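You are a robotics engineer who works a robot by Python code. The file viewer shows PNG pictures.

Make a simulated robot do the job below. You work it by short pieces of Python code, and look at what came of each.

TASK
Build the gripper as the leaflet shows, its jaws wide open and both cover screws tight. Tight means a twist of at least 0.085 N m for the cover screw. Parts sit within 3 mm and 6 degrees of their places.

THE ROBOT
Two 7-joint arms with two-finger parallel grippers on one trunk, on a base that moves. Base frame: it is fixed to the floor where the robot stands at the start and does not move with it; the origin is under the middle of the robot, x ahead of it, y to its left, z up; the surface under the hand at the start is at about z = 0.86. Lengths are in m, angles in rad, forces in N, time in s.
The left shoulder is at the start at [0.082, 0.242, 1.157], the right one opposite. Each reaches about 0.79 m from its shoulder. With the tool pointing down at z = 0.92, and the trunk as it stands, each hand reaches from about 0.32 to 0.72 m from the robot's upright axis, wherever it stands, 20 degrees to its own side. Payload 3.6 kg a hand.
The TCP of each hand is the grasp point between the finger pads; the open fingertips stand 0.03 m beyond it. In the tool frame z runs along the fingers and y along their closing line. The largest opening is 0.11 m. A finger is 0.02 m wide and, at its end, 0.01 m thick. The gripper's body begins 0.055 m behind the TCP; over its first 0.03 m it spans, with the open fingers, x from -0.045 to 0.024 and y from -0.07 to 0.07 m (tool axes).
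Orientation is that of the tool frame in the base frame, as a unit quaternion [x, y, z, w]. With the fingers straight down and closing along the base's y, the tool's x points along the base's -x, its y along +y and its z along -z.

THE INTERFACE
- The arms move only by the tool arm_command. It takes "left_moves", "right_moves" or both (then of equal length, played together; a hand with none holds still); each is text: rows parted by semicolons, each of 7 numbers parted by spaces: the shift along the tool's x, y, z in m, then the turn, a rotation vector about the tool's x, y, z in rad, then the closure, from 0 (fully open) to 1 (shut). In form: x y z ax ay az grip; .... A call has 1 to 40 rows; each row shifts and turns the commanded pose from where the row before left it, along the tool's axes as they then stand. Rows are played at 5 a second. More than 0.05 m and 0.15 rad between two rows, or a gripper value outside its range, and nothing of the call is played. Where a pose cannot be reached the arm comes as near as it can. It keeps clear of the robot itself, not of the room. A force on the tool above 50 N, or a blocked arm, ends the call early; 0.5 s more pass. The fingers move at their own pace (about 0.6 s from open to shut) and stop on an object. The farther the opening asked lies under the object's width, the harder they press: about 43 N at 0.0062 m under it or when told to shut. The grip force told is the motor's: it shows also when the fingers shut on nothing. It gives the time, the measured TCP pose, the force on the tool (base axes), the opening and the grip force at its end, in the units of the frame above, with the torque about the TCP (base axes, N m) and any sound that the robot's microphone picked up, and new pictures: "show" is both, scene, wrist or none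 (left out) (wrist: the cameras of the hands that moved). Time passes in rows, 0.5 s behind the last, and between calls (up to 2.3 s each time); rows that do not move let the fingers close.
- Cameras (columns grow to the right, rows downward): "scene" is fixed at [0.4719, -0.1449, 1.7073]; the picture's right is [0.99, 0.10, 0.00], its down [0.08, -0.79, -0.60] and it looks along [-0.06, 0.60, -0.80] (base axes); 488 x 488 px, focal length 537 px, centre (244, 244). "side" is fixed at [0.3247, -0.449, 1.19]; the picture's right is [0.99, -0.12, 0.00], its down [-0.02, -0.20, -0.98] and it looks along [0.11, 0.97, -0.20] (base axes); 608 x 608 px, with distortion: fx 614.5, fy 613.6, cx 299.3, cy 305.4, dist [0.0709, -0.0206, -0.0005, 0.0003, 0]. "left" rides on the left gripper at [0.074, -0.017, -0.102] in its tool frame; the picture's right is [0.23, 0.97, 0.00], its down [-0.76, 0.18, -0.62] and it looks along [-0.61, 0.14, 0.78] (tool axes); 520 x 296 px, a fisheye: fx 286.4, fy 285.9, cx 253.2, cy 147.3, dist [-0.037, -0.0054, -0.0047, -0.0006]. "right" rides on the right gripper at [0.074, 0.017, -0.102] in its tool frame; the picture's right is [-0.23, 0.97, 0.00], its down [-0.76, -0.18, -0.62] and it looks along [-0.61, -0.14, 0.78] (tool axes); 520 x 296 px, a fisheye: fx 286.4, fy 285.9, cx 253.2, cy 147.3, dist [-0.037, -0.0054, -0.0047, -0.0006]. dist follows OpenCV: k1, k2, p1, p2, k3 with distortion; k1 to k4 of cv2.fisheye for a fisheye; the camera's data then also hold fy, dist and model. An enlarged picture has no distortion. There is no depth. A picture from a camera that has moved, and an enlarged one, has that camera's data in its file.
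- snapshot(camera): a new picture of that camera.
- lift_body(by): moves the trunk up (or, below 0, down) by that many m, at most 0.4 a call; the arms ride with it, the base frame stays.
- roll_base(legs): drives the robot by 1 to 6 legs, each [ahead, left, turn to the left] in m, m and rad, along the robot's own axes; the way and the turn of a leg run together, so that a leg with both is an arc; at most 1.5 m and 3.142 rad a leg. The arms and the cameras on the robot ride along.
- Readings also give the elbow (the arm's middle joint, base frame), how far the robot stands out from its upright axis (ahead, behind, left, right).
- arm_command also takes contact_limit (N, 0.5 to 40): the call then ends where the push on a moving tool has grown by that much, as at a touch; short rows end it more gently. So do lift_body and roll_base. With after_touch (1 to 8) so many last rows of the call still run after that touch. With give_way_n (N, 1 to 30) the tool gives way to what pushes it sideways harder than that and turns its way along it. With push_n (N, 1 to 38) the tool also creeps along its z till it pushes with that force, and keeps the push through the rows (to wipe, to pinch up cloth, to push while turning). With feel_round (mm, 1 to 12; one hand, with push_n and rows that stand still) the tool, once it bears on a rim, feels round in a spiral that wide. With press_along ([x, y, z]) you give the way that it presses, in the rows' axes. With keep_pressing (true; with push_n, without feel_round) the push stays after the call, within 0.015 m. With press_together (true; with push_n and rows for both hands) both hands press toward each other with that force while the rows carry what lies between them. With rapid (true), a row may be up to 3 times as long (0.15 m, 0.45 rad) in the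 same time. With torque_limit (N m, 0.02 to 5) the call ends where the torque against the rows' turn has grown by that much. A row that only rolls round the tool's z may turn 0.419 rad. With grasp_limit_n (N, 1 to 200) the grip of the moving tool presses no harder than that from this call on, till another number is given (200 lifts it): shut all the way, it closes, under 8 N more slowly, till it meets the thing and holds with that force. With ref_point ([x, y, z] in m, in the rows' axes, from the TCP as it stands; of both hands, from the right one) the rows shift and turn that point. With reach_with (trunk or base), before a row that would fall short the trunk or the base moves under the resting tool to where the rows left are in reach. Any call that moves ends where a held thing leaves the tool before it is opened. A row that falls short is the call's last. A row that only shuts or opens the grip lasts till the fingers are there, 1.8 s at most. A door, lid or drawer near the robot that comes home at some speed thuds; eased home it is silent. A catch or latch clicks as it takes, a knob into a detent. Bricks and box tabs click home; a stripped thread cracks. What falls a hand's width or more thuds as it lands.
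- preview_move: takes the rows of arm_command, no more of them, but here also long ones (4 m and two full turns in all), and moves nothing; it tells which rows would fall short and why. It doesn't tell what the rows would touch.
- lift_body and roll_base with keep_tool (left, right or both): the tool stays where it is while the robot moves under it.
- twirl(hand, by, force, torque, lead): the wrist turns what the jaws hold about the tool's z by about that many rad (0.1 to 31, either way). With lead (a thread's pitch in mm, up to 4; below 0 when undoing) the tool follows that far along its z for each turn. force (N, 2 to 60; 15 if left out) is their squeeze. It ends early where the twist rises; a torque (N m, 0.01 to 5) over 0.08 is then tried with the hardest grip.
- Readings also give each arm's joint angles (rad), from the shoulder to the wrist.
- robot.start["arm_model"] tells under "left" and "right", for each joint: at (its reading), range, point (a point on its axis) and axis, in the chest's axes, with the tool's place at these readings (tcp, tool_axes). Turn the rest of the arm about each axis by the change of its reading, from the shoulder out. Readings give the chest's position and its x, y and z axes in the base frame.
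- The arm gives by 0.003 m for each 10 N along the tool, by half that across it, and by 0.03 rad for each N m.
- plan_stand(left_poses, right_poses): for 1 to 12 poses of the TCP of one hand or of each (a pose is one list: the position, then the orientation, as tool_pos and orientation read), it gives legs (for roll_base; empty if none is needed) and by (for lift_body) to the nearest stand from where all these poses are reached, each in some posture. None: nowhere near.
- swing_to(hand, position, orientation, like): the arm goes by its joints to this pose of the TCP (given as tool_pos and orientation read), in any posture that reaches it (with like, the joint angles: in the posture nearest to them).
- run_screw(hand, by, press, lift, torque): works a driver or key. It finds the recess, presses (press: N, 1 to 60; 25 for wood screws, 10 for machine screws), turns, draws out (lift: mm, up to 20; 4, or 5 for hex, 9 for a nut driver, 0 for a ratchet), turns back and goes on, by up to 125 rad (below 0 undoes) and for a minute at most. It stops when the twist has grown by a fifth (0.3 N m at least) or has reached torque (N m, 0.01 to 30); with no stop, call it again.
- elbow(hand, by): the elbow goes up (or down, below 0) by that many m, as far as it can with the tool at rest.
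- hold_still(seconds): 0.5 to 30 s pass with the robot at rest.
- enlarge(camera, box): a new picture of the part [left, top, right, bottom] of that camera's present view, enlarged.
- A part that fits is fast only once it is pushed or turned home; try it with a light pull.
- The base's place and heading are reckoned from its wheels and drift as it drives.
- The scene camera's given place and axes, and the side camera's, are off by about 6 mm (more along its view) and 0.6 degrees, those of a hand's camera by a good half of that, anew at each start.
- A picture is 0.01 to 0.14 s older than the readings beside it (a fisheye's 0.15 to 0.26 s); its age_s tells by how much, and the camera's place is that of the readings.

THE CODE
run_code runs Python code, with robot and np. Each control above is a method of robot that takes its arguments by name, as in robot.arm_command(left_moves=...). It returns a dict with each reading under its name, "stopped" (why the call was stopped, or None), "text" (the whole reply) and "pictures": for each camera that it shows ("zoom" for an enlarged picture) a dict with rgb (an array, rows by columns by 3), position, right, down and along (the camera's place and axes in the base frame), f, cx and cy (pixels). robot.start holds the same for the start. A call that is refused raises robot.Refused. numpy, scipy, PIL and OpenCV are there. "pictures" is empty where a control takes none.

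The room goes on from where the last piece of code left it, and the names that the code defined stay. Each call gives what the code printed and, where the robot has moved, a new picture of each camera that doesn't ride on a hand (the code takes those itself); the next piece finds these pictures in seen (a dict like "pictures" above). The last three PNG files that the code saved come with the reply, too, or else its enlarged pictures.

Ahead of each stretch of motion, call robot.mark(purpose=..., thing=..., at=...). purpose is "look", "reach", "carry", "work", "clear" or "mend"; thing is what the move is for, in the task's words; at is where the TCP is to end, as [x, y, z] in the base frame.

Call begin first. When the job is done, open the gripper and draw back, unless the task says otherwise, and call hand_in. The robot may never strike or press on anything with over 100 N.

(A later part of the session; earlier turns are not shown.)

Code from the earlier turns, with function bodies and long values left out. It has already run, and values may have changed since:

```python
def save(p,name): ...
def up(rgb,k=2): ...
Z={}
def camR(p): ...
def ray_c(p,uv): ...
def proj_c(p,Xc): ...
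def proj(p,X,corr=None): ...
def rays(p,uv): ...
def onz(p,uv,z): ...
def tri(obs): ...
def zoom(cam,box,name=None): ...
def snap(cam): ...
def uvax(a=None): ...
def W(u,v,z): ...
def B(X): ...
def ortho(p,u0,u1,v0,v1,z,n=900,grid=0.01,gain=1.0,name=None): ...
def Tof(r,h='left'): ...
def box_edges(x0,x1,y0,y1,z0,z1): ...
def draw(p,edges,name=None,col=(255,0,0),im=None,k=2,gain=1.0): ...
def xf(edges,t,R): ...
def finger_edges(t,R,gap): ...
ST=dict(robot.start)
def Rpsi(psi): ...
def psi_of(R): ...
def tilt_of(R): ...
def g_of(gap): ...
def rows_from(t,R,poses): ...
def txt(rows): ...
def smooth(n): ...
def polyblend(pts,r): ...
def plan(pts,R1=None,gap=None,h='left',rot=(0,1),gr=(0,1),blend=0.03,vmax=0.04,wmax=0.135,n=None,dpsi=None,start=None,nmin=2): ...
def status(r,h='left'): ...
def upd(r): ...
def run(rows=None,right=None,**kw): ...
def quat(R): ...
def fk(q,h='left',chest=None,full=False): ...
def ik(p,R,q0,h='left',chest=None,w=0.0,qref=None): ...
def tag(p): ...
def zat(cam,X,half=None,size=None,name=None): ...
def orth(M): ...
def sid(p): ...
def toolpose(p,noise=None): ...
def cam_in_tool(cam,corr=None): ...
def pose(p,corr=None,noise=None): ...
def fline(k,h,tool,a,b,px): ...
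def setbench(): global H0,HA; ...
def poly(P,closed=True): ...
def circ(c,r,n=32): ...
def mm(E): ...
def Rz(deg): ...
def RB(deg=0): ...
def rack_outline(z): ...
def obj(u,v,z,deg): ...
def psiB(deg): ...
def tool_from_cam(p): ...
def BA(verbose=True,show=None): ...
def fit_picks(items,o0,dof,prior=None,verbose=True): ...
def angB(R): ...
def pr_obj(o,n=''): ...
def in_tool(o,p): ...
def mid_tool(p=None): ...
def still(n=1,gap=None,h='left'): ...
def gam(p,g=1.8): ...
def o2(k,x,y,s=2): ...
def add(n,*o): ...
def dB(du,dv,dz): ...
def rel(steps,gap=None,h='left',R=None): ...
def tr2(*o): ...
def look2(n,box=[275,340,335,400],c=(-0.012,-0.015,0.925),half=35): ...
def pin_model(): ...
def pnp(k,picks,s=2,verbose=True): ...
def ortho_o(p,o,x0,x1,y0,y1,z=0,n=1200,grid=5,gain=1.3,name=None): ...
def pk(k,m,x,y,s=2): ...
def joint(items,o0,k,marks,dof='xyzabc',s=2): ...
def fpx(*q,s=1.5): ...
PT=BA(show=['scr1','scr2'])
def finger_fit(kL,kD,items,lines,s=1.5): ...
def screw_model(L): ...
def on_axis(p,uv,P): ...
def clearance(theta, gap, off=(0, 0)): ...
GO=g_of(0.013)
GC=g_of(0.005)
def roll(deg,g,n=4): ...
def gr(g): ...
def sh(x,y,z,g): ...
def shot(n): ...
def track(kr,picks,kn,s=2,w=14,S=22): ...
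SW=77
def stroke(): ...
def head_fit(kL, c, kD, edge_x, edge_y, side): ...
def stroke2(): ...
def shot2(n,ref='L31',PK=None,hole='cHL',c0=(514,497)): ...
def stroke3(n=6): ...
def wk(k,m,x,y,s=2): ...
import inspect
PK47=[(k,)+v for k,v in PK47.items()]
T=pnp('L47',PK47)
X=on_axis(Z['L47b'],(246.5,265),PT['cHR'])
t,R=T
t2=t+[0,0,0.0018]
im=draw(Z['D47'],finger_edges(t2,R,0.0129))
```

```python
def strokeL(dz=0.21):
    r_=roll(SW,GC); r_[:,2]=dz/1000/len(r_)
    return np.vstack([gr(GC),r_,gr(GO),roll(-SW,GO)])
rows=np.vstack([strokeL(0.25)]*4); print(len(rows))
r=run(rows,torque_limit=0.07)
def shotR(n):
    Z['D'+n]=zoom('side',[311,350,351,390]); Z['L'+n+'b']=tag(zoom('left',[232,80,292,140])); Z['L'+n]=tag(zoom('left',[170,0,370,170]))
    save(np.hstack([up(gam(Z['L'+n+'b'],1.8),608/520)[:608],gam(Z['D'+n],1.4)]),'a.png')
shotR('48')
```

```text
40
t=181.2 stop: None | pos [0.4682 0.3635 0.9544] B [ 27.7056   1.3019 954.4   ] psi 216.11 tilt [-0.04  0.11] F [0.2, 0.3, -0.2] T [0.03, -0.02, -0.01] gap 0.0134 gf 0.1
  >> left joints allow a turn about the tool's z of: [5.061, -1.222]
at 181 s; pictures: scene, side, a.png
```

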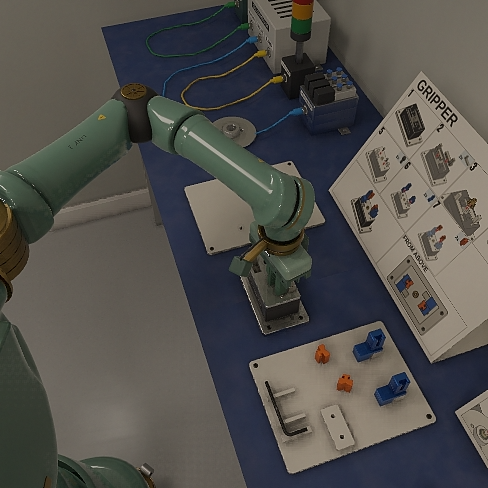

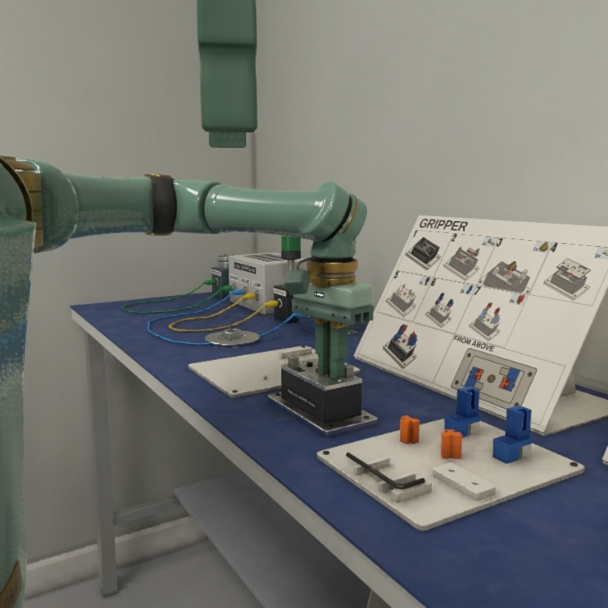

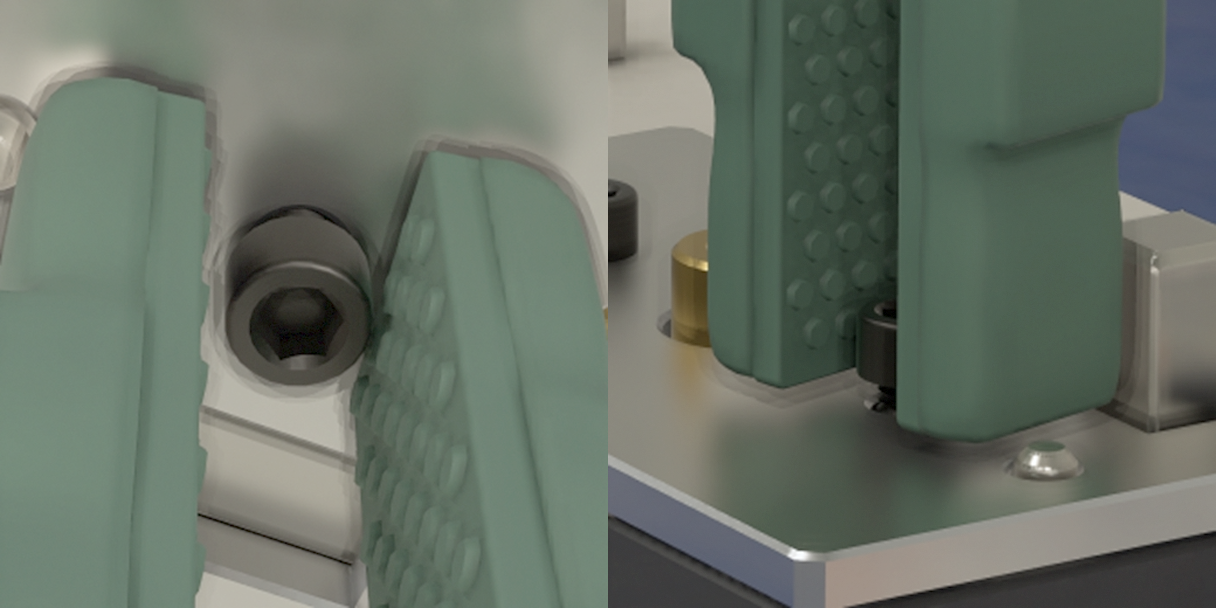

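```python
T=pnp('L48',track('L47',PK47,'L48')); pr_obj(T,'tool')
def adj(rows,d,R=None):
    """add a bench shift (mm) to the first row"""
    R=Tof(ST)[1] if R is None else R
    rows=rows.copy(); rows[0,:3]+=R.T@dB(*d); return rows
rows=adj(np.vstack([stroke()]*4),(-0.4,0,0.5))
r=run(rows,torque_limit=0.07)
shotR('49'); T=pnp('L49',track('L47',PK47,'L49')); pr_obj(T,'tool')
```

```text
pnp res [ 2.1 -3.5  0.2 -1.5  0.6  0.4  0.  -1.2 -2.2  2.8 -0.9  4.1] true-TCP [-0.   -1.31 -2.52] [ 0.04  0.06 -1.77]
tool B [ 28.9    0.76 951.88] ang 280.02 tilt [-0.18 -0.02]
t=192.7 stop: None | pos [0.4676 0.3615 0.9544] B [ 29.2812  -0.0684 954.4   ] psi 216.22 tilt [-0.07 -0.14] F [0.4, 0.3, 0.7] T [0.02, 0.01, 0.03] gap 0.0135 gf 0.1
  >> left joints allow a turn about the tool's z of: [5.061, -1.222]
pnp res [ 2.8 -3.3  0.5 -1.3  0.2  0.1 -0.1 -0.8 -2.1  3.6 -0.6  4.9] true-TCP [-0.    1.75 -1.51] [ 0.05  0.03 -2.75]
tool B [ 27.68   0.65 952.89] ang 279.15 tilt [ 0.04 -0.13]
at 193 s; pictures: scene, side, a.png
```

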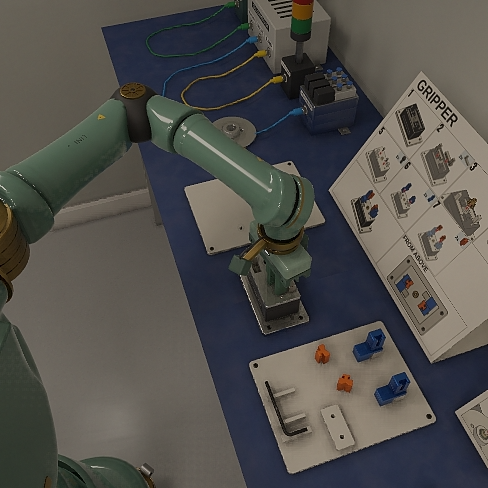

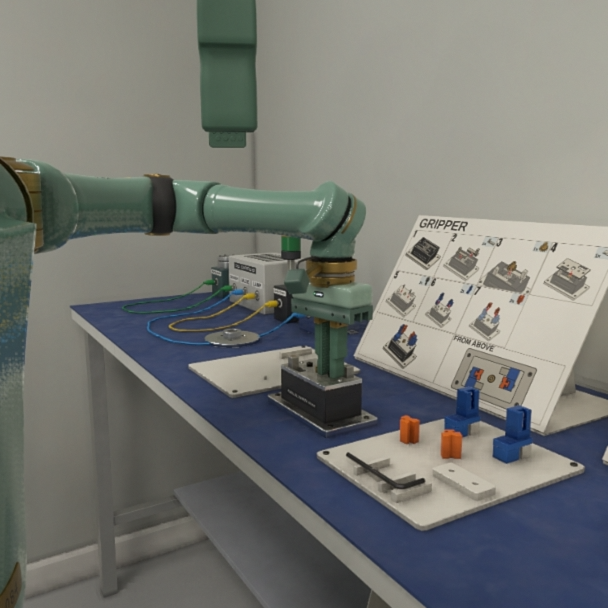

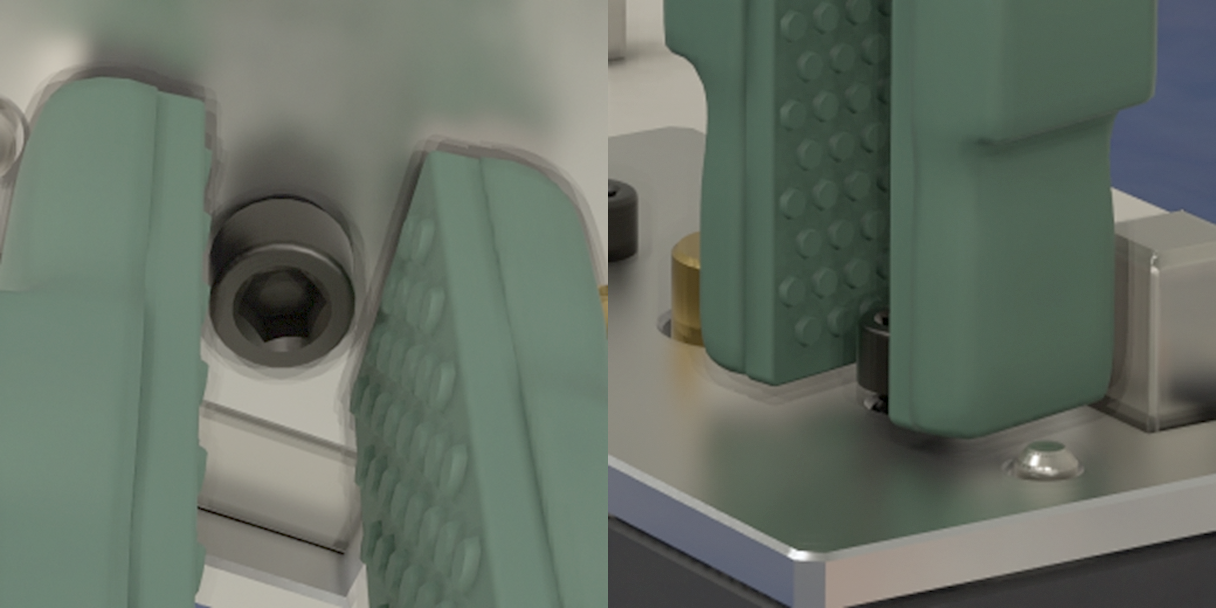

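```python
for i in range(2):
    r=run(np.vstack([stroke()]*4),torque_limit=0.07)
    if r['stopped']: break
shotR('50'); T=pnp('L50',track('L47',PK47,'L50')); pr_obj(T,'tool')
```

```text
t=204.3 stop: None | pos [0.4673 0.3615 0.955 ] B [ 29.1576  -0.3418 955.    ] psi 216.22 tilt [0.07 0.14] F [1.0, 0.0, 0.4] T [0.03, -0.03, -0.03] gap 0.0133 gf 0.1
  >> left joints allow a turn about the tool's z of: [5.061, -1.222]
t=216.2 stop: None | pos [0.466  0.3624 0.9554] B [ 27.8022  -1.1559 955.4   ] psi 216.47 tilt [0.11 0.04] F [1.0, 0.1, 0.5] T [0.01, -0.01, 0.03] gap 0.0134 gf 0.1
  >> left joints allow a turn about the tool's z of: [5.061, -1.222]
pnp res [ 2.5 -3.3  0.5 -1.6  0.3  0.4  0.  -1.1 -2.4  3.3 -0.8  4.2] true-TCP [ 1.49  1.02 -2.42] [-0.02  0.11 -2.06]
tool B [ 27.48   0.62 952.98] ang 280.10 tilt [-0.01  0.01]
at 216 s; pictures: scene, side, a.png
```

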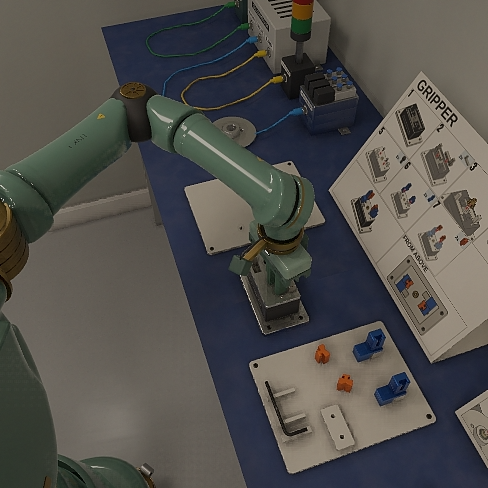

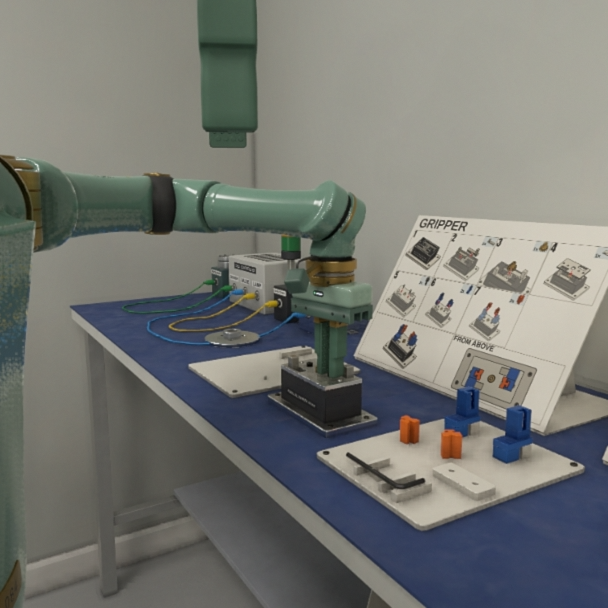

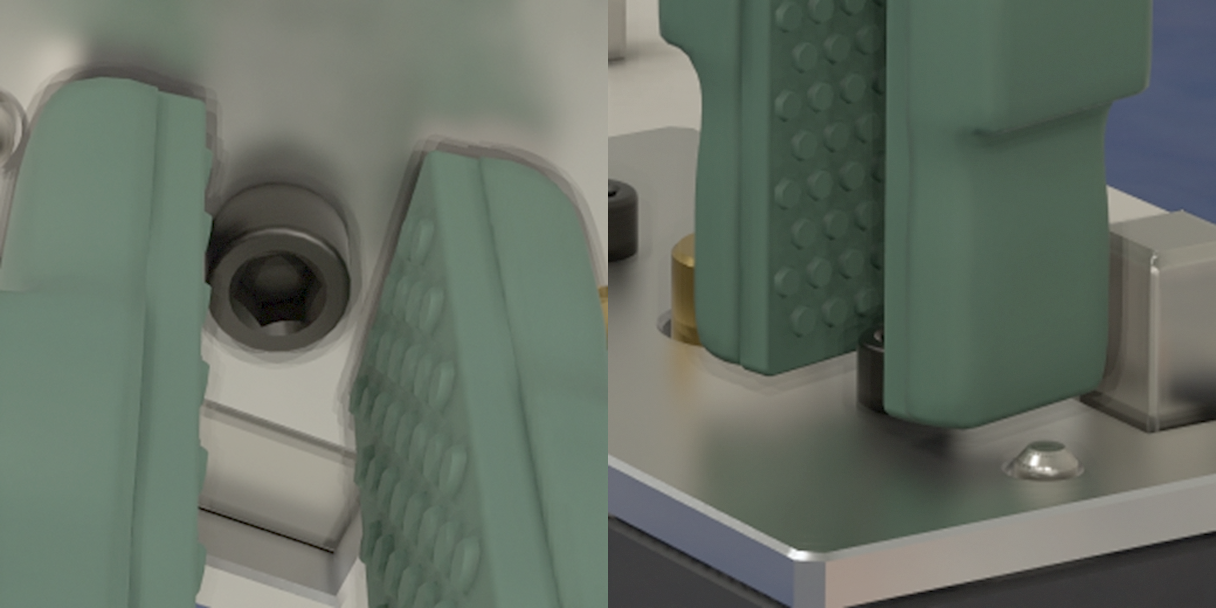

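```python
r=run(adj(np.vstack([stroke()]*4),(0.5,0,-0.7)),torque_limit=0.07)
shotR('51'); t,R=Tof(ST); print('theta',angB(R)-270)
```

```text
t=226.5 stop: stopped in row 34 (left hand): the torque grew by the amount asked; the commanded pose is now the measured one | pos [0.4664 0.3623 0.9537] B [ 28.058   -0.8325 953.7   ] psi 191.36 tilt [0.1  0.13] F [-2.0, -0.4, 0.0] T [0.0, 0.02, -0.02] gap 0.0079 gf 26.0
  >> left joints allow a turn about the tool's z of: [5.061, -1.571] / stopped in row 34 (left hand): the torque grew by the amount asked; the commanded pose is now the measured one
theta -12.950948656731725
at 226 s; pictures: scene, side, a.png
```

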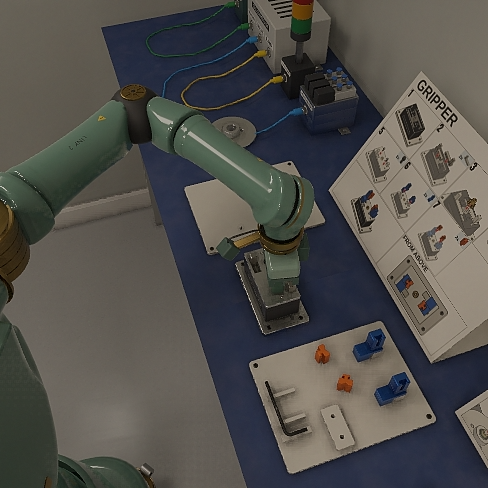

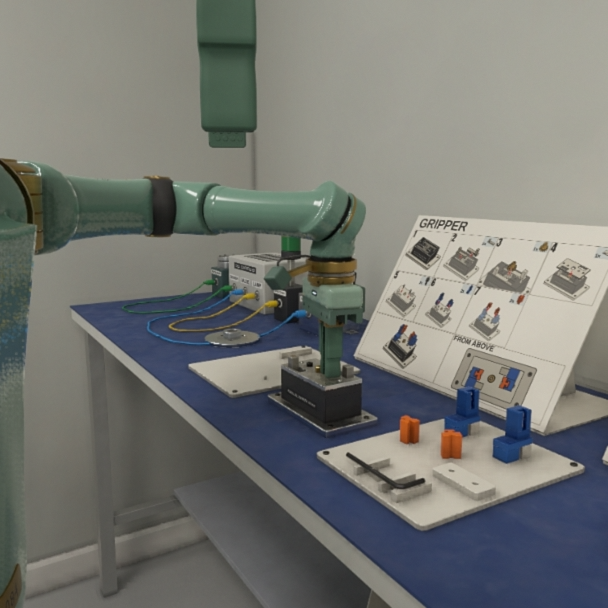

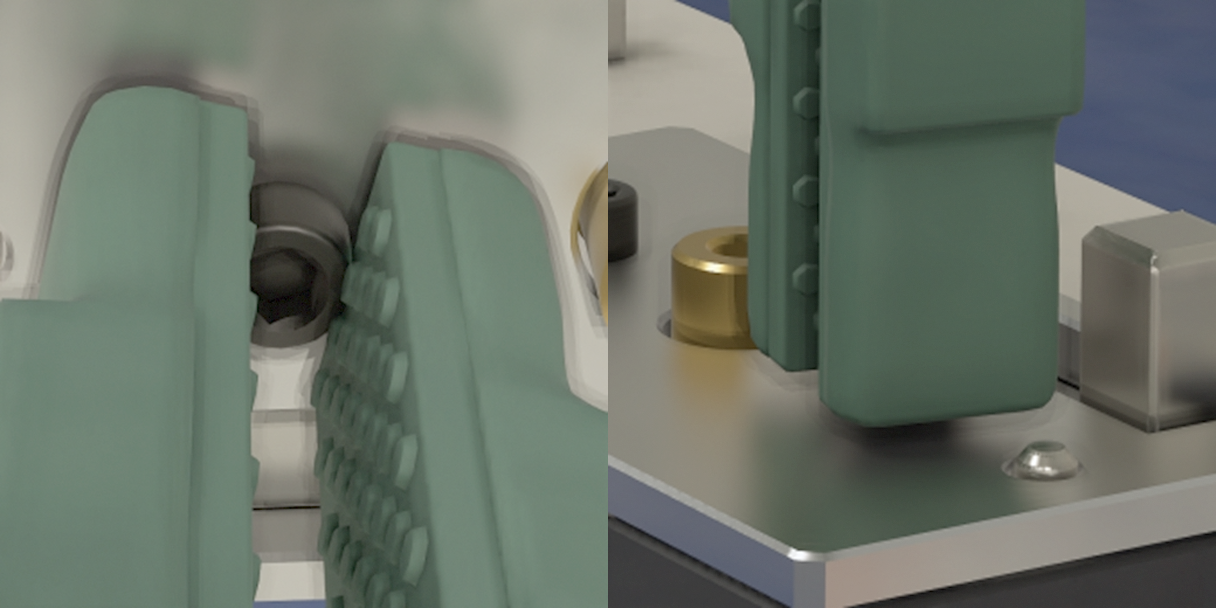

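```python
rows=np.vstack([gr(GO),roll(-23,GO,2),gr(1.0),np.array([[0,0,0,0,0,0.08,1.0]]*16)])
r=run(rows,torque_limit=0.17)
shotR('52'); t,R=Tof(ST); print('theta',angB(R)-270)
```

```text
t=233.7 stop: stopped in row 18 (left hand): the torque grew by the amount asked; the commanded pose is now the measured one | pos [0.4669 0.3626 0.9539] B [ 27.9905  -0.2534 953.9   ] psi 154.59 tilt [0.08 0.34] F [2.2, 0.8, -0.3] T [-0.04, -0.04, 0.02] gap 0.0075 gf 43.0
  >> left joints allow a turn about the tool's z of: [4.363, -2.269] / stopped in row 18 (left hand): the torque grew by the amount asked; the commanded pose is now the measured one
theta -49.720248995478755
at 234 s; pictures: scene, side, a.png
```

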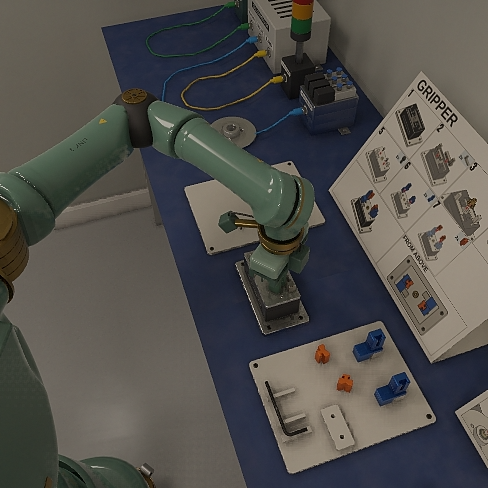

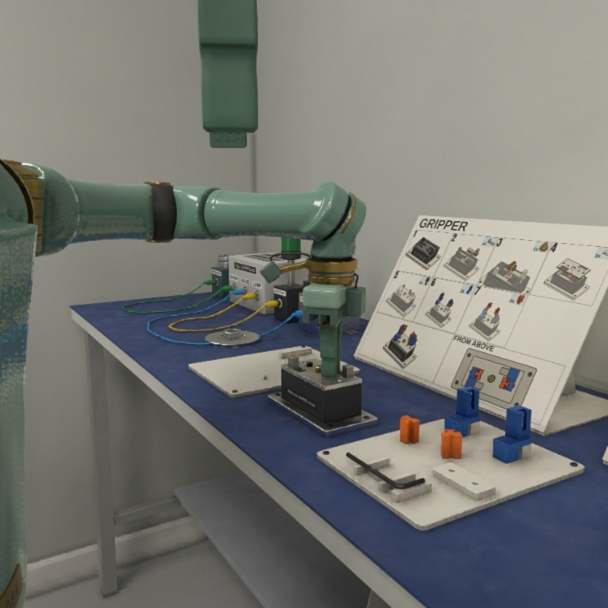

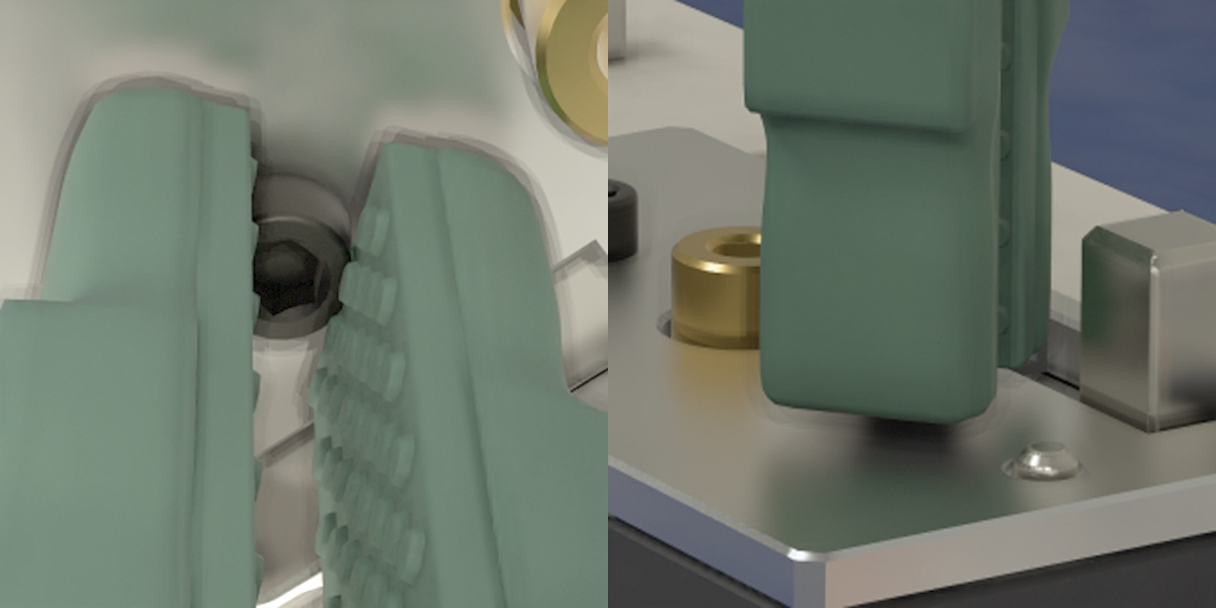

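```python
th0=angB(Tof(ST)[1])-270
r=run(np.array([[0,0,0,0,0,0.05,1.0]]*5),torque_limit=0.16)
t,R=Tof(ST); print('theta',th0,'->',angB(R)-270)
shotR('53')
```

```text
t=234.8 stop: stopped in row 3 (left hand): the torque grew by the amount asked; the commanded pose is now the measured one | pos [0.4669 0.3627 0.9539] B [ 27.8994  -0.2122 953.9   ] psi 149.51 tilt [0.06 0.22] F [2.3, -0.7, -0.4] T [-0.02, -0.05, -0.02] gap 0.0075 gf 43.5
  >> left joints allow a turn about the tool's z of: [4.189, -2.269] / stopped in row 3 (left hand): the torque grew by the amount asked; the commanded pose is now the measured one
theta -49.720248995478755 -> -54.805030609215976
at 235 s; pictures: scene, side, a.png
```

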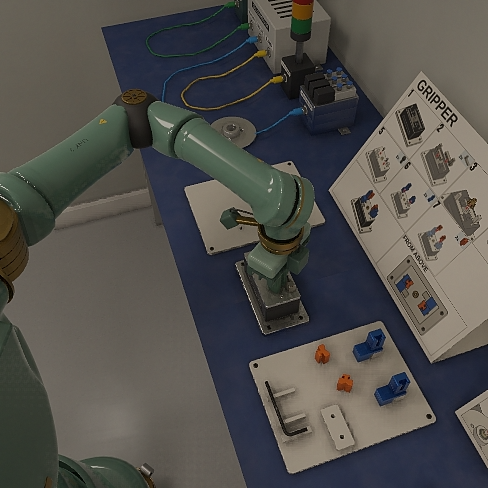

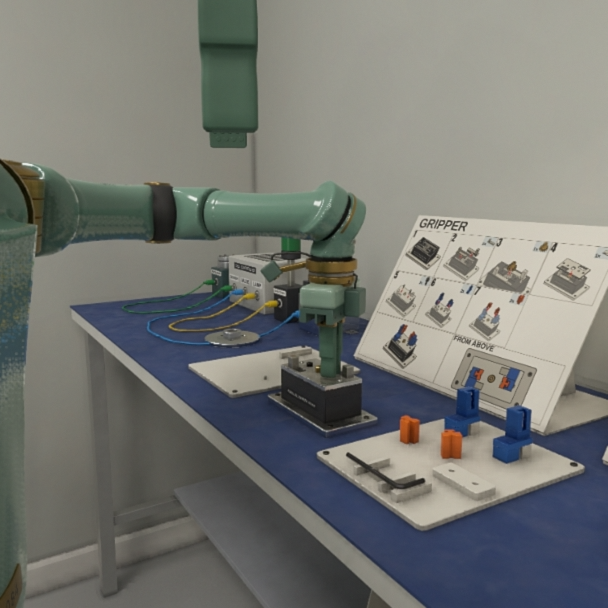

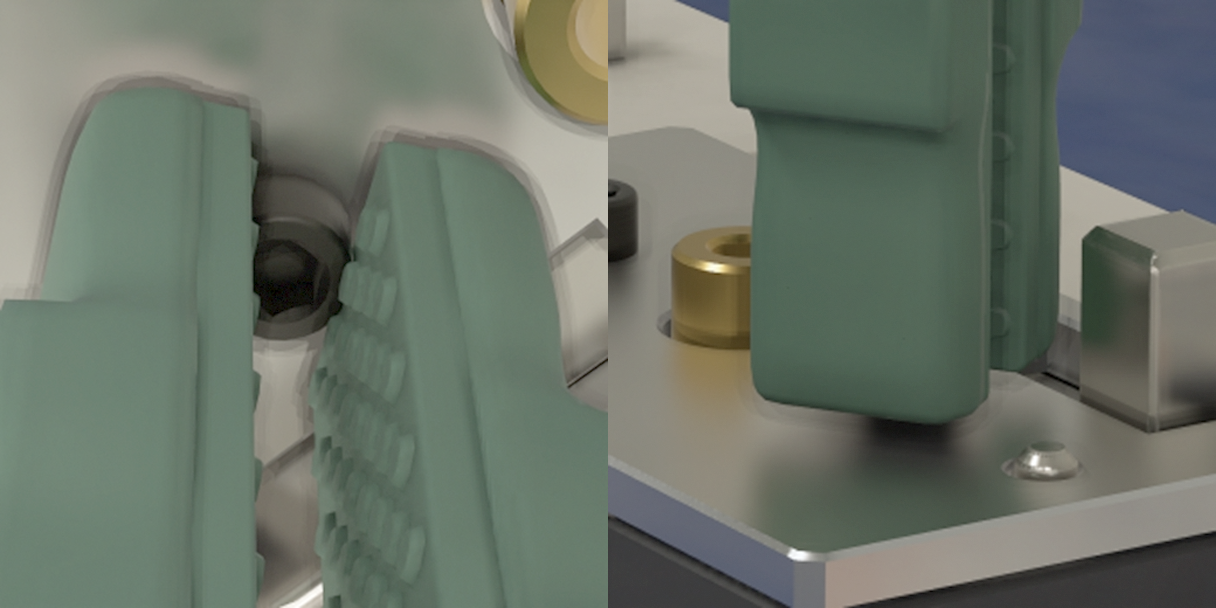

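```python
a=zoom('side',[420,295,510,345]); b=zoom('side',[450,345,540,410]); c=zoom('side',[375,315,435,375])
save(up(a,2),'a.png'); save(up(b,2),'b.png'); save(up(c,1.5),'c.png')
```

```text
Traceback (most recent call last):
  File "code106", line 2, in <module>
    save(up(a,2),'a.png'); save(up(b,2),'b.png'); save(up(c,1.5),'c.png')
         ~~^^^^^
  File "code4", line 5, in up
    return cv2.resize(rgb,None,fx=k,fy=k,interpolation=cv2.INTER_CUBIC)
           ~~~~~~~~~~^^^^^^^^^^^^^^^^^^^^^^^^^^^^^^^^^^^^^^^^^^^^^^^^^^
cv2.error: OpenCV(4.12.0) :-1: error: (-5:Bad argument) in function 'resize'
> Overload resolution failed:
>  - src is not a numpy array, neither a scalar
>  - Expected Ptr<cv::UMat> for argument 'src'
at 235 s; pictures: 416_zoom.png, 417_zoom.png, 418_zoom.png
```

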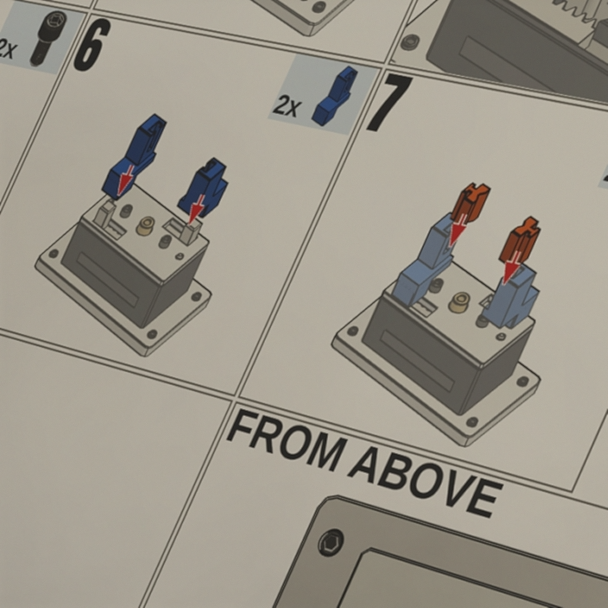

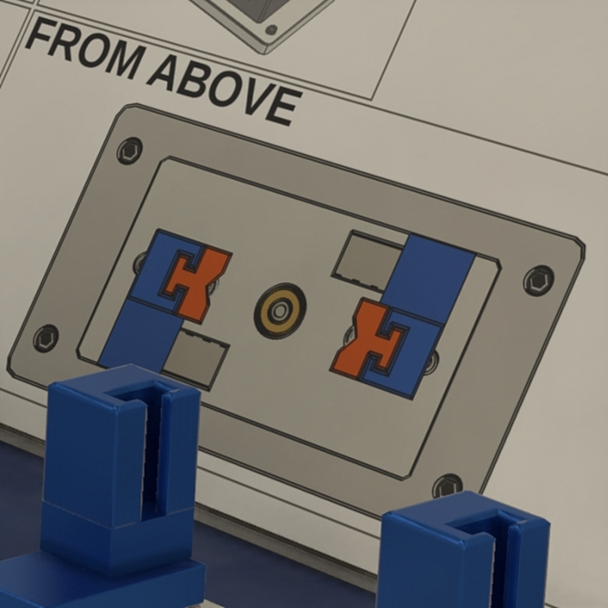

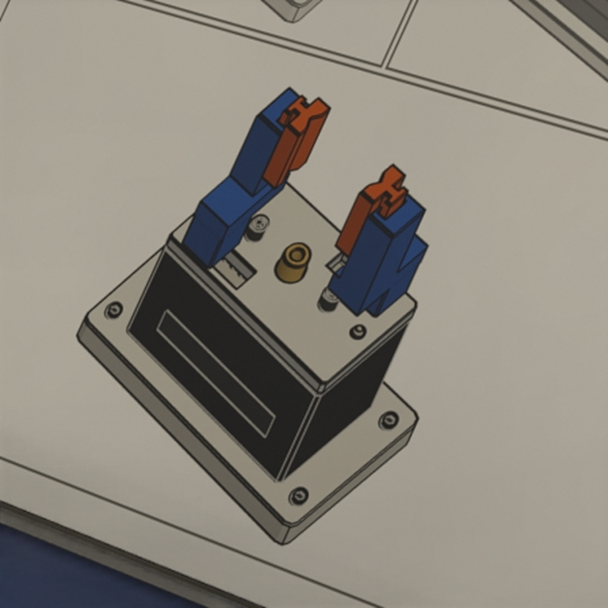

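```python
Z['J1d']=zoom('side',[435,380,495,440]); Z['J2d']=zoom('side',[482,402,542,462]); 
Z['J1s']=zoom('scene',[345,320,395,370]); Z['J2s']=zoom('scene',[367,363,417,413])
save(np.hstack([gam(Z['J1d'],1.5),gam(Z['J2d'],1.5)]),'a.png')
save(np.hstack([up(gam(Z['J1s'],1.9),1.5),up(gam(Z['J2s'],1.9),1.5)]),'b.png')
Z['P1d']=zoom('side',[392,408,432,448]); Z['P2d']=zoom('side',[431,424,471,464]); 
Z['P1s']=zoom('scene',[307,338,337,368]); Z['P2s']=zoom('scene',[330,368,360,398])
save(np.vstack([np.hstack([gam(Z['P1d'],1.3),gam(Z['P2d'],1.3)]),np.hstack([up(gam(Z['P1s'],1.6),608/488)[:608,:608],up(gam(Z['P2s'],1.6),608/488)[:608,:608]])]),'c.png')
```

```text
at 235 s; pictures: a.png, b.png, c.png
```

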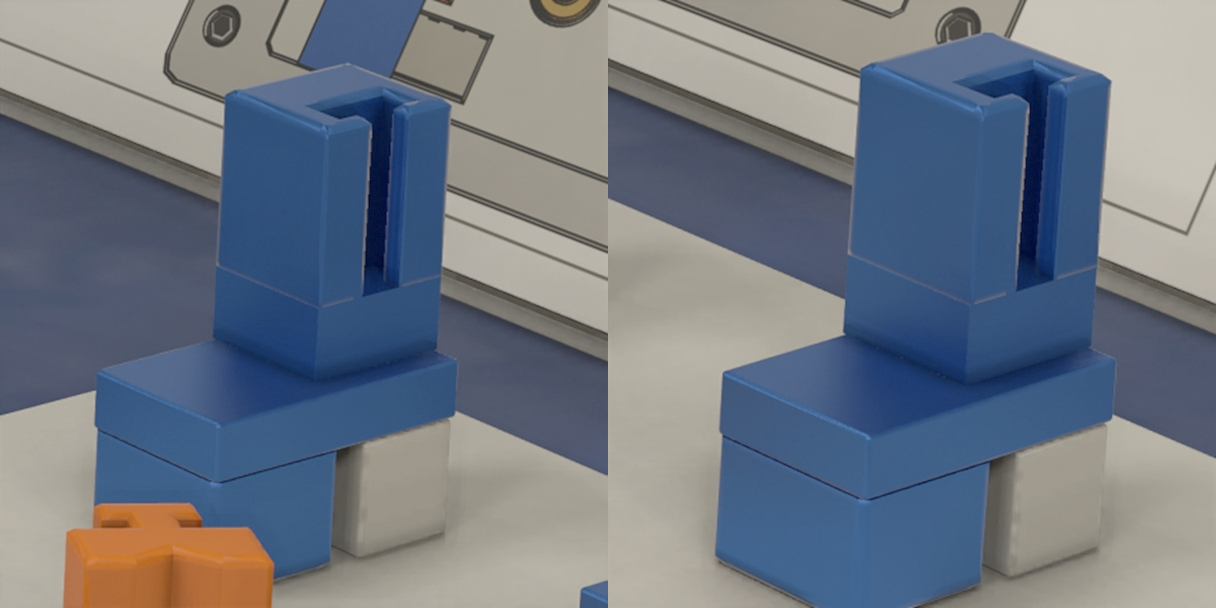

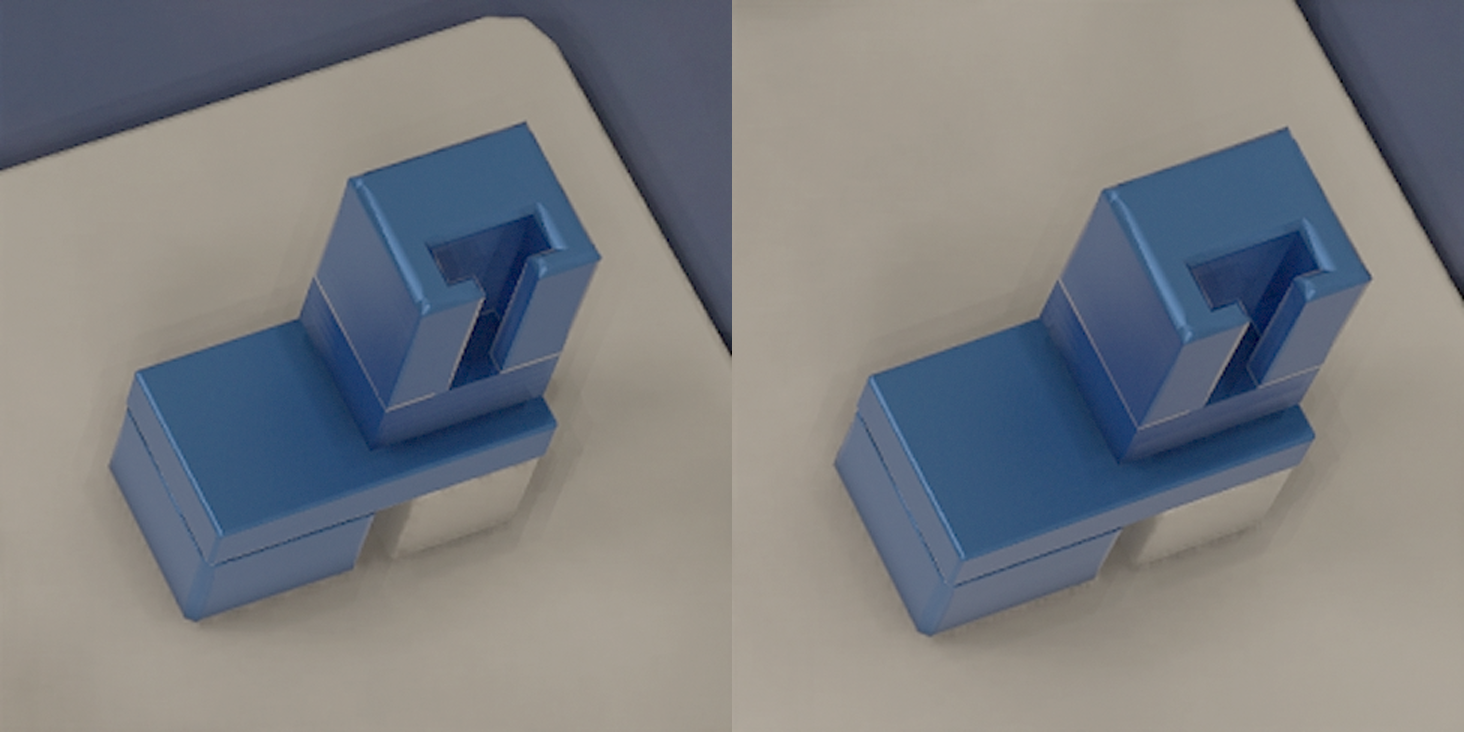

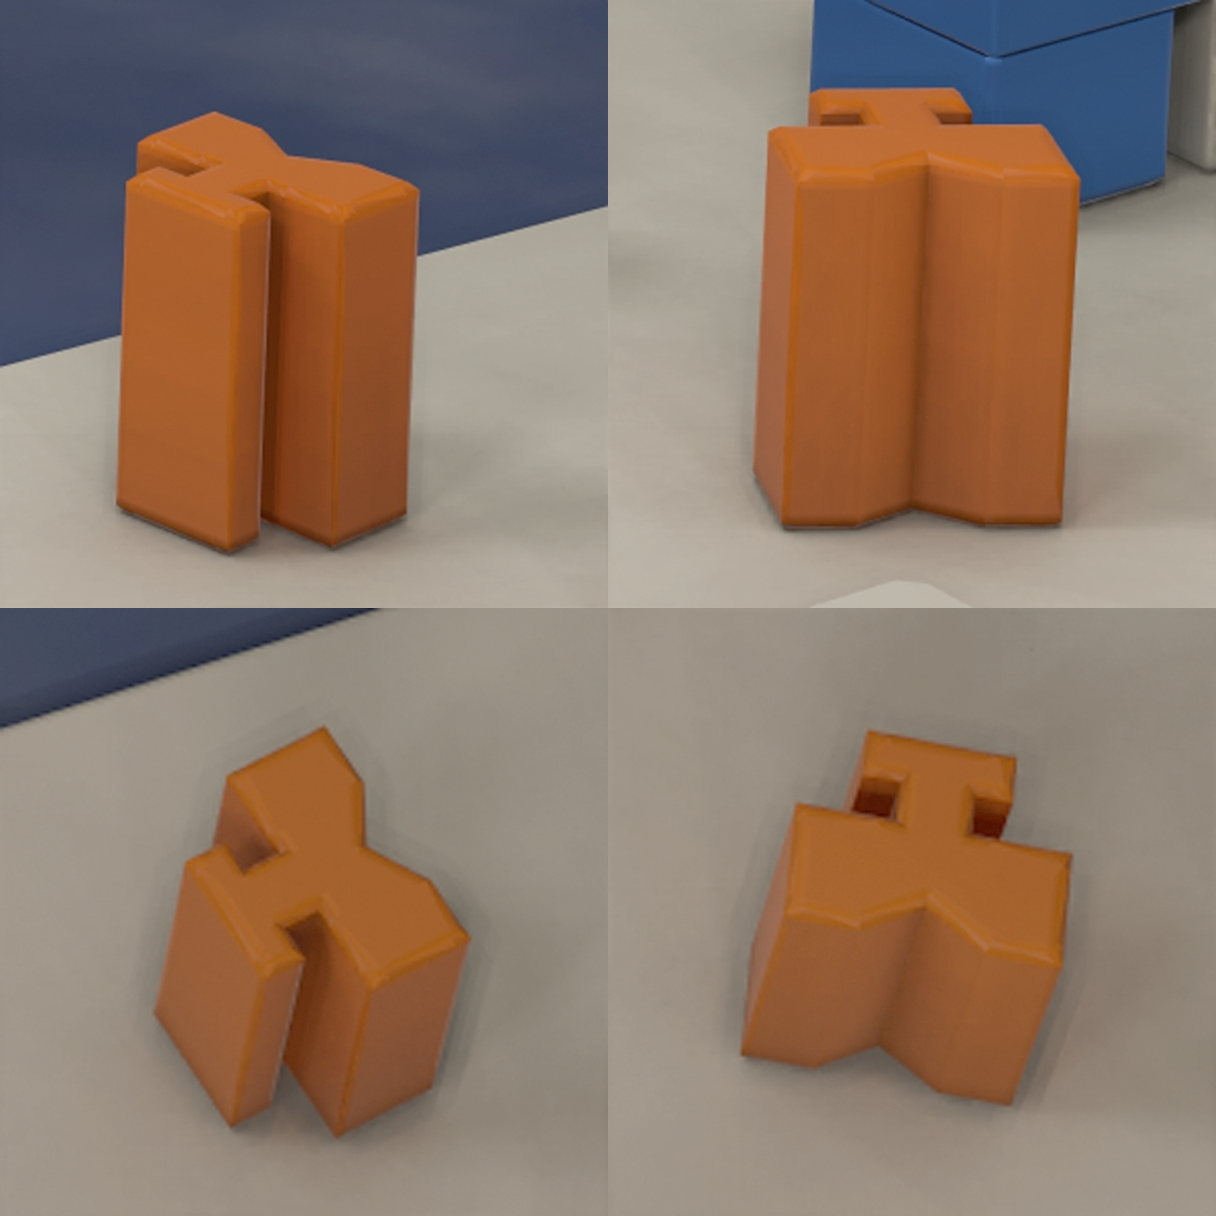

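```python
J1={'t--':((228,93),(351,180)),'t+-':((329,124),(424,313)),'t++':((450,101),(600,258)),'t-+':((347,64),(526,123)),
    'p--':((97,372),(136,373)),'p+-':((219,423),(220,536)),'p++':((456,364),(556,424)),'f++':((330,562),(354,569)),
    'b+-':((316,378),(372,448)),'s+-':((320,305),(386,409)),'s++':((441,274),(559,352)),'s--':((217,266),(317,277)),'q+-':((219,482),(214,565)),'q--':((96,428),(129,408))}
J2={'t--':((862,67),(1104,191)),'t+-':((982,109),(1186,342)),'t++':((1111,78),(1371,279)),'t-+':((988,33),(1288,128)),
    'p--':((723,373),(871,376)),'p+-':((870,435),(962,558)),'p++':((1115,359),(1314,434)),'f++':((981,583),(1094,580)),'f--':((715,557),(835,464)),
    'b+-':((967,382),(1122,462)),'s+-':((971,302),(1138,429)),'s++':((1097,264),(1319,366)),'s--':((848,254),(1060,279)),'q+-':((868,499),(952,586)),'q--':((720,433),(859,412))}
for nm,J,kd,ks,od,os_ in [('J1',J1,'J1d','J1s',0,0),('J2',J2,'J2d','J2s',608,732)]:
    for k,(a,b) in J.items():
        print(nm,k,*tr2((kd,a[0]-od,a[1]),o2(ks,b[0]-os_,b[1],1.5)))
s=608/488
P1={'T1':((127,181),(186,863)),'T2':((238,217),(263,979)),'T3':((269,211),(304,959)),'B1':((343,215),(369,988)),'B2':((419,189),(469,938)),'B3':((215,112),(324,726)),'B4':((138,143),(228,775)),'V':((286,156),(364,847)),'bT1':((117,505),(155,1014)),'bT2':((229,552),(232,1127)),'bB1':((333,547),(338,1136)),'bB2':((406,513),(431,1088))}
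P2={'T1':((812,91),(868,731)),'T2':((962,90),(1016,758)),'B1':((769,130),(797,803)),'B2':((1046,127),(1072,855)),'B3':((1079,178),(1061,964)),'B4':((797,180),(787,918)),'V':((925,160),(925,903)),'bB4':((783,526),(741,1053)),'bB3':((1061,524),(1011,1104)),'bV':((911,508),(878,1046))}
for nm,J,kd,ks,od in [('P1',P1,'P1d','P1s',0),('P2',P2,'P2d','P2s',608)]:
    for k,(a,b) in J.items():
        print(nm,k,*tr2((kd,a[0]-od,a[1]),o2(ks,b[0]-od,b[1]-608,s)))
```

```text
J1 t-- [159.53 109.7  922.44] [0.02 0.02]
J1 t+- [177.37 109.32 923.66] [0.06 0.06]
J1 t++ [177.21 131.13 922.69] [0.06 0.06]
J1 t-+ [159.37 131.35 922.43] [0.09 0.09]
J1 p-- [159.25  89.16 888.52] [0.07 0.07]
J1 p+- [180.86  89.01 889.07] [0.09 0.09]
J1 p++ [180.25 131.65 887.91] [0.07 0.07]
J1 f++ [180.54 110.36 865.59] [0.1 0.1]
J1 b+- [176.75 110.03 889.3 ] [0.03 0.03]
J1 s+- [176.86 109.85 899.23] [0.03 0.03]
J1 s++ [176.78 131.58 899.07] [0.07 0.07]
J1 s-- [159.08 110.02 898.68] [0.21 0.21]
J1 q+- [180.73  89.71 881.01] [0.13 0.13]
J1 q-- [159.84  89.07 881.09] [0.22 0.22]
J2 t-- [239.29 109.61 922.17] [0.04 0.04]
J2 t+- [257.05 109.32 922.86] [0.17 0.17]
J2 t++ [257.13 131.27 922.3 ] [0.04 0.04]
J2 t-+ [239.29 131.44 922.13] [0.03 0.03]
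J2 p-- [238.98  89.46 888.16] [0.09 0.09]
J2 p+- [260.65  89.13 888.75] [0.05 0.05]
J2 p++ [260.41 131.5  888.35] [0.04 0.04]
J2 f++ [260.77 110.11 865.42] [0.01 0.01]
J2 f-- [239.62  89.37 865.27] [0.13 0.13]
J2 b+- [256.68 110.25 888.91] [0.02 0.02]
J2 s+- [256.95 109.62 899.08] [0.02 0.02]
J2 s++ [257.01 131.3  899.1 ] [0.11 0.11]
J2 s-- [238.96 109.89 898.57] [0.13 0.13]
J2 q+- [260.75  89.51 880.85] [0.02 0.02]
J2 q-- [239.89  88.8  881.12] [0.27 0.27]
P1 T1 [149.63  23.46 894.38] [0.08 0.08]
P1 T2 [161.55  25.11 895.  ] [0.08 0.08]
P1 T3 [160.73  29.19 894.37] [0.09 0.09]
P1 B1 [165.05  33.17 894.7 ] [0.03 0.03]
P1 B2 [163.46  42.86 894.37] [0.01 0.01]
P1 B3 [142.01  39.32 894.63] [0.04 0.04]
P1 B4 [143.3   30.   894.21] [0.07 0.07]
P1 V [153.14  37.76 894.77] [0.2 0.2]
P1 bT1 [149.42  23.67 865.59] [0.09 0.09]
P1 bT2 [160.97  25.83 865.31] [0.04 0.04]
P1 bB1 [164.57  33.96 865.22] [0.07 0.07]
P1 bB2 [163.27  43.04 865.64] [0.05 0.05]
P2 T1 [201.42  47.64 894.53] [0.02 0.02]
P2 T2 [207.38  57.92 894.5 ] [0.06 0.06]
P2 B1 [205.04  39.68 894.3 ] [0.06 0.06]
P2 B2 [216.14  58.49 894.4 ] [0.11 0.11]
P2 B3 [224.12  53.83 894.12] [0.02 0.02]
P2 B4 [213.52  34.73 894.33] [0.22 0.22]
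P2 V [216.03  45.65 894.47] [0.13 0.13]
P2 bB4 [212.94  35.21 865.24] [0.01 0.01]
P2 bB3 [223.92  54.14 865.16] [0.08 0.08]
P2 bV [215.98  45.96 865.32] [0.09 0.09]
at 235 s; pictures: none, as the robot has not moved
```

```python
JAW=mm(box_edges(-10.8,10.8,-10.8,10.8,0,16)+box_edges(-10.8,10.8,-10.8,31.6,16,24)+box_edges(-10.8,7.2,9.6,31.6,24,58)+poly([(7.2,9.6,34),(7.2,31.6,34)],False))
oJ1=obj(170.0,99.9,864.9,0); oJ2=obj(250.0,99.9,864.7,0)
save(np.hstack([draw(Z['J1d'],xf(JAW,*oJ1),k=1.2,gain=1.5),draw(Z['J2d'],xf(JAW,*oJ2),k=1.2,gain=1.5)]),'a.png')
save(np.hstack([draw(Z['J1s'],xf(JAW,*oJ1),k=1.5,gain=1.9),draw(Z['J2s'],xf(JAW,*oJ2),k=1.5,gain=1.9)]),'b.png')
Z['sc54']=snap('scene'); Z['sd54']=snap('side')
for a,b in [((329,190),(355,356)),((432,362),(545,434)),((419,73),(418,217))]:
    print(tr2(('sc54',)+a,('sd54',)+b))
```

```text
(array([-200.29,  208.41,  863.74]), array([1.01, 1.01]))
(array([218.57, 210.34, 860.42]), array([0.45, 0.45]))
(array([-199.6 ,  353.05, 1120.96]), array([0.7, 0.7]))
at 235 s; pictures: a.png, b.png
```

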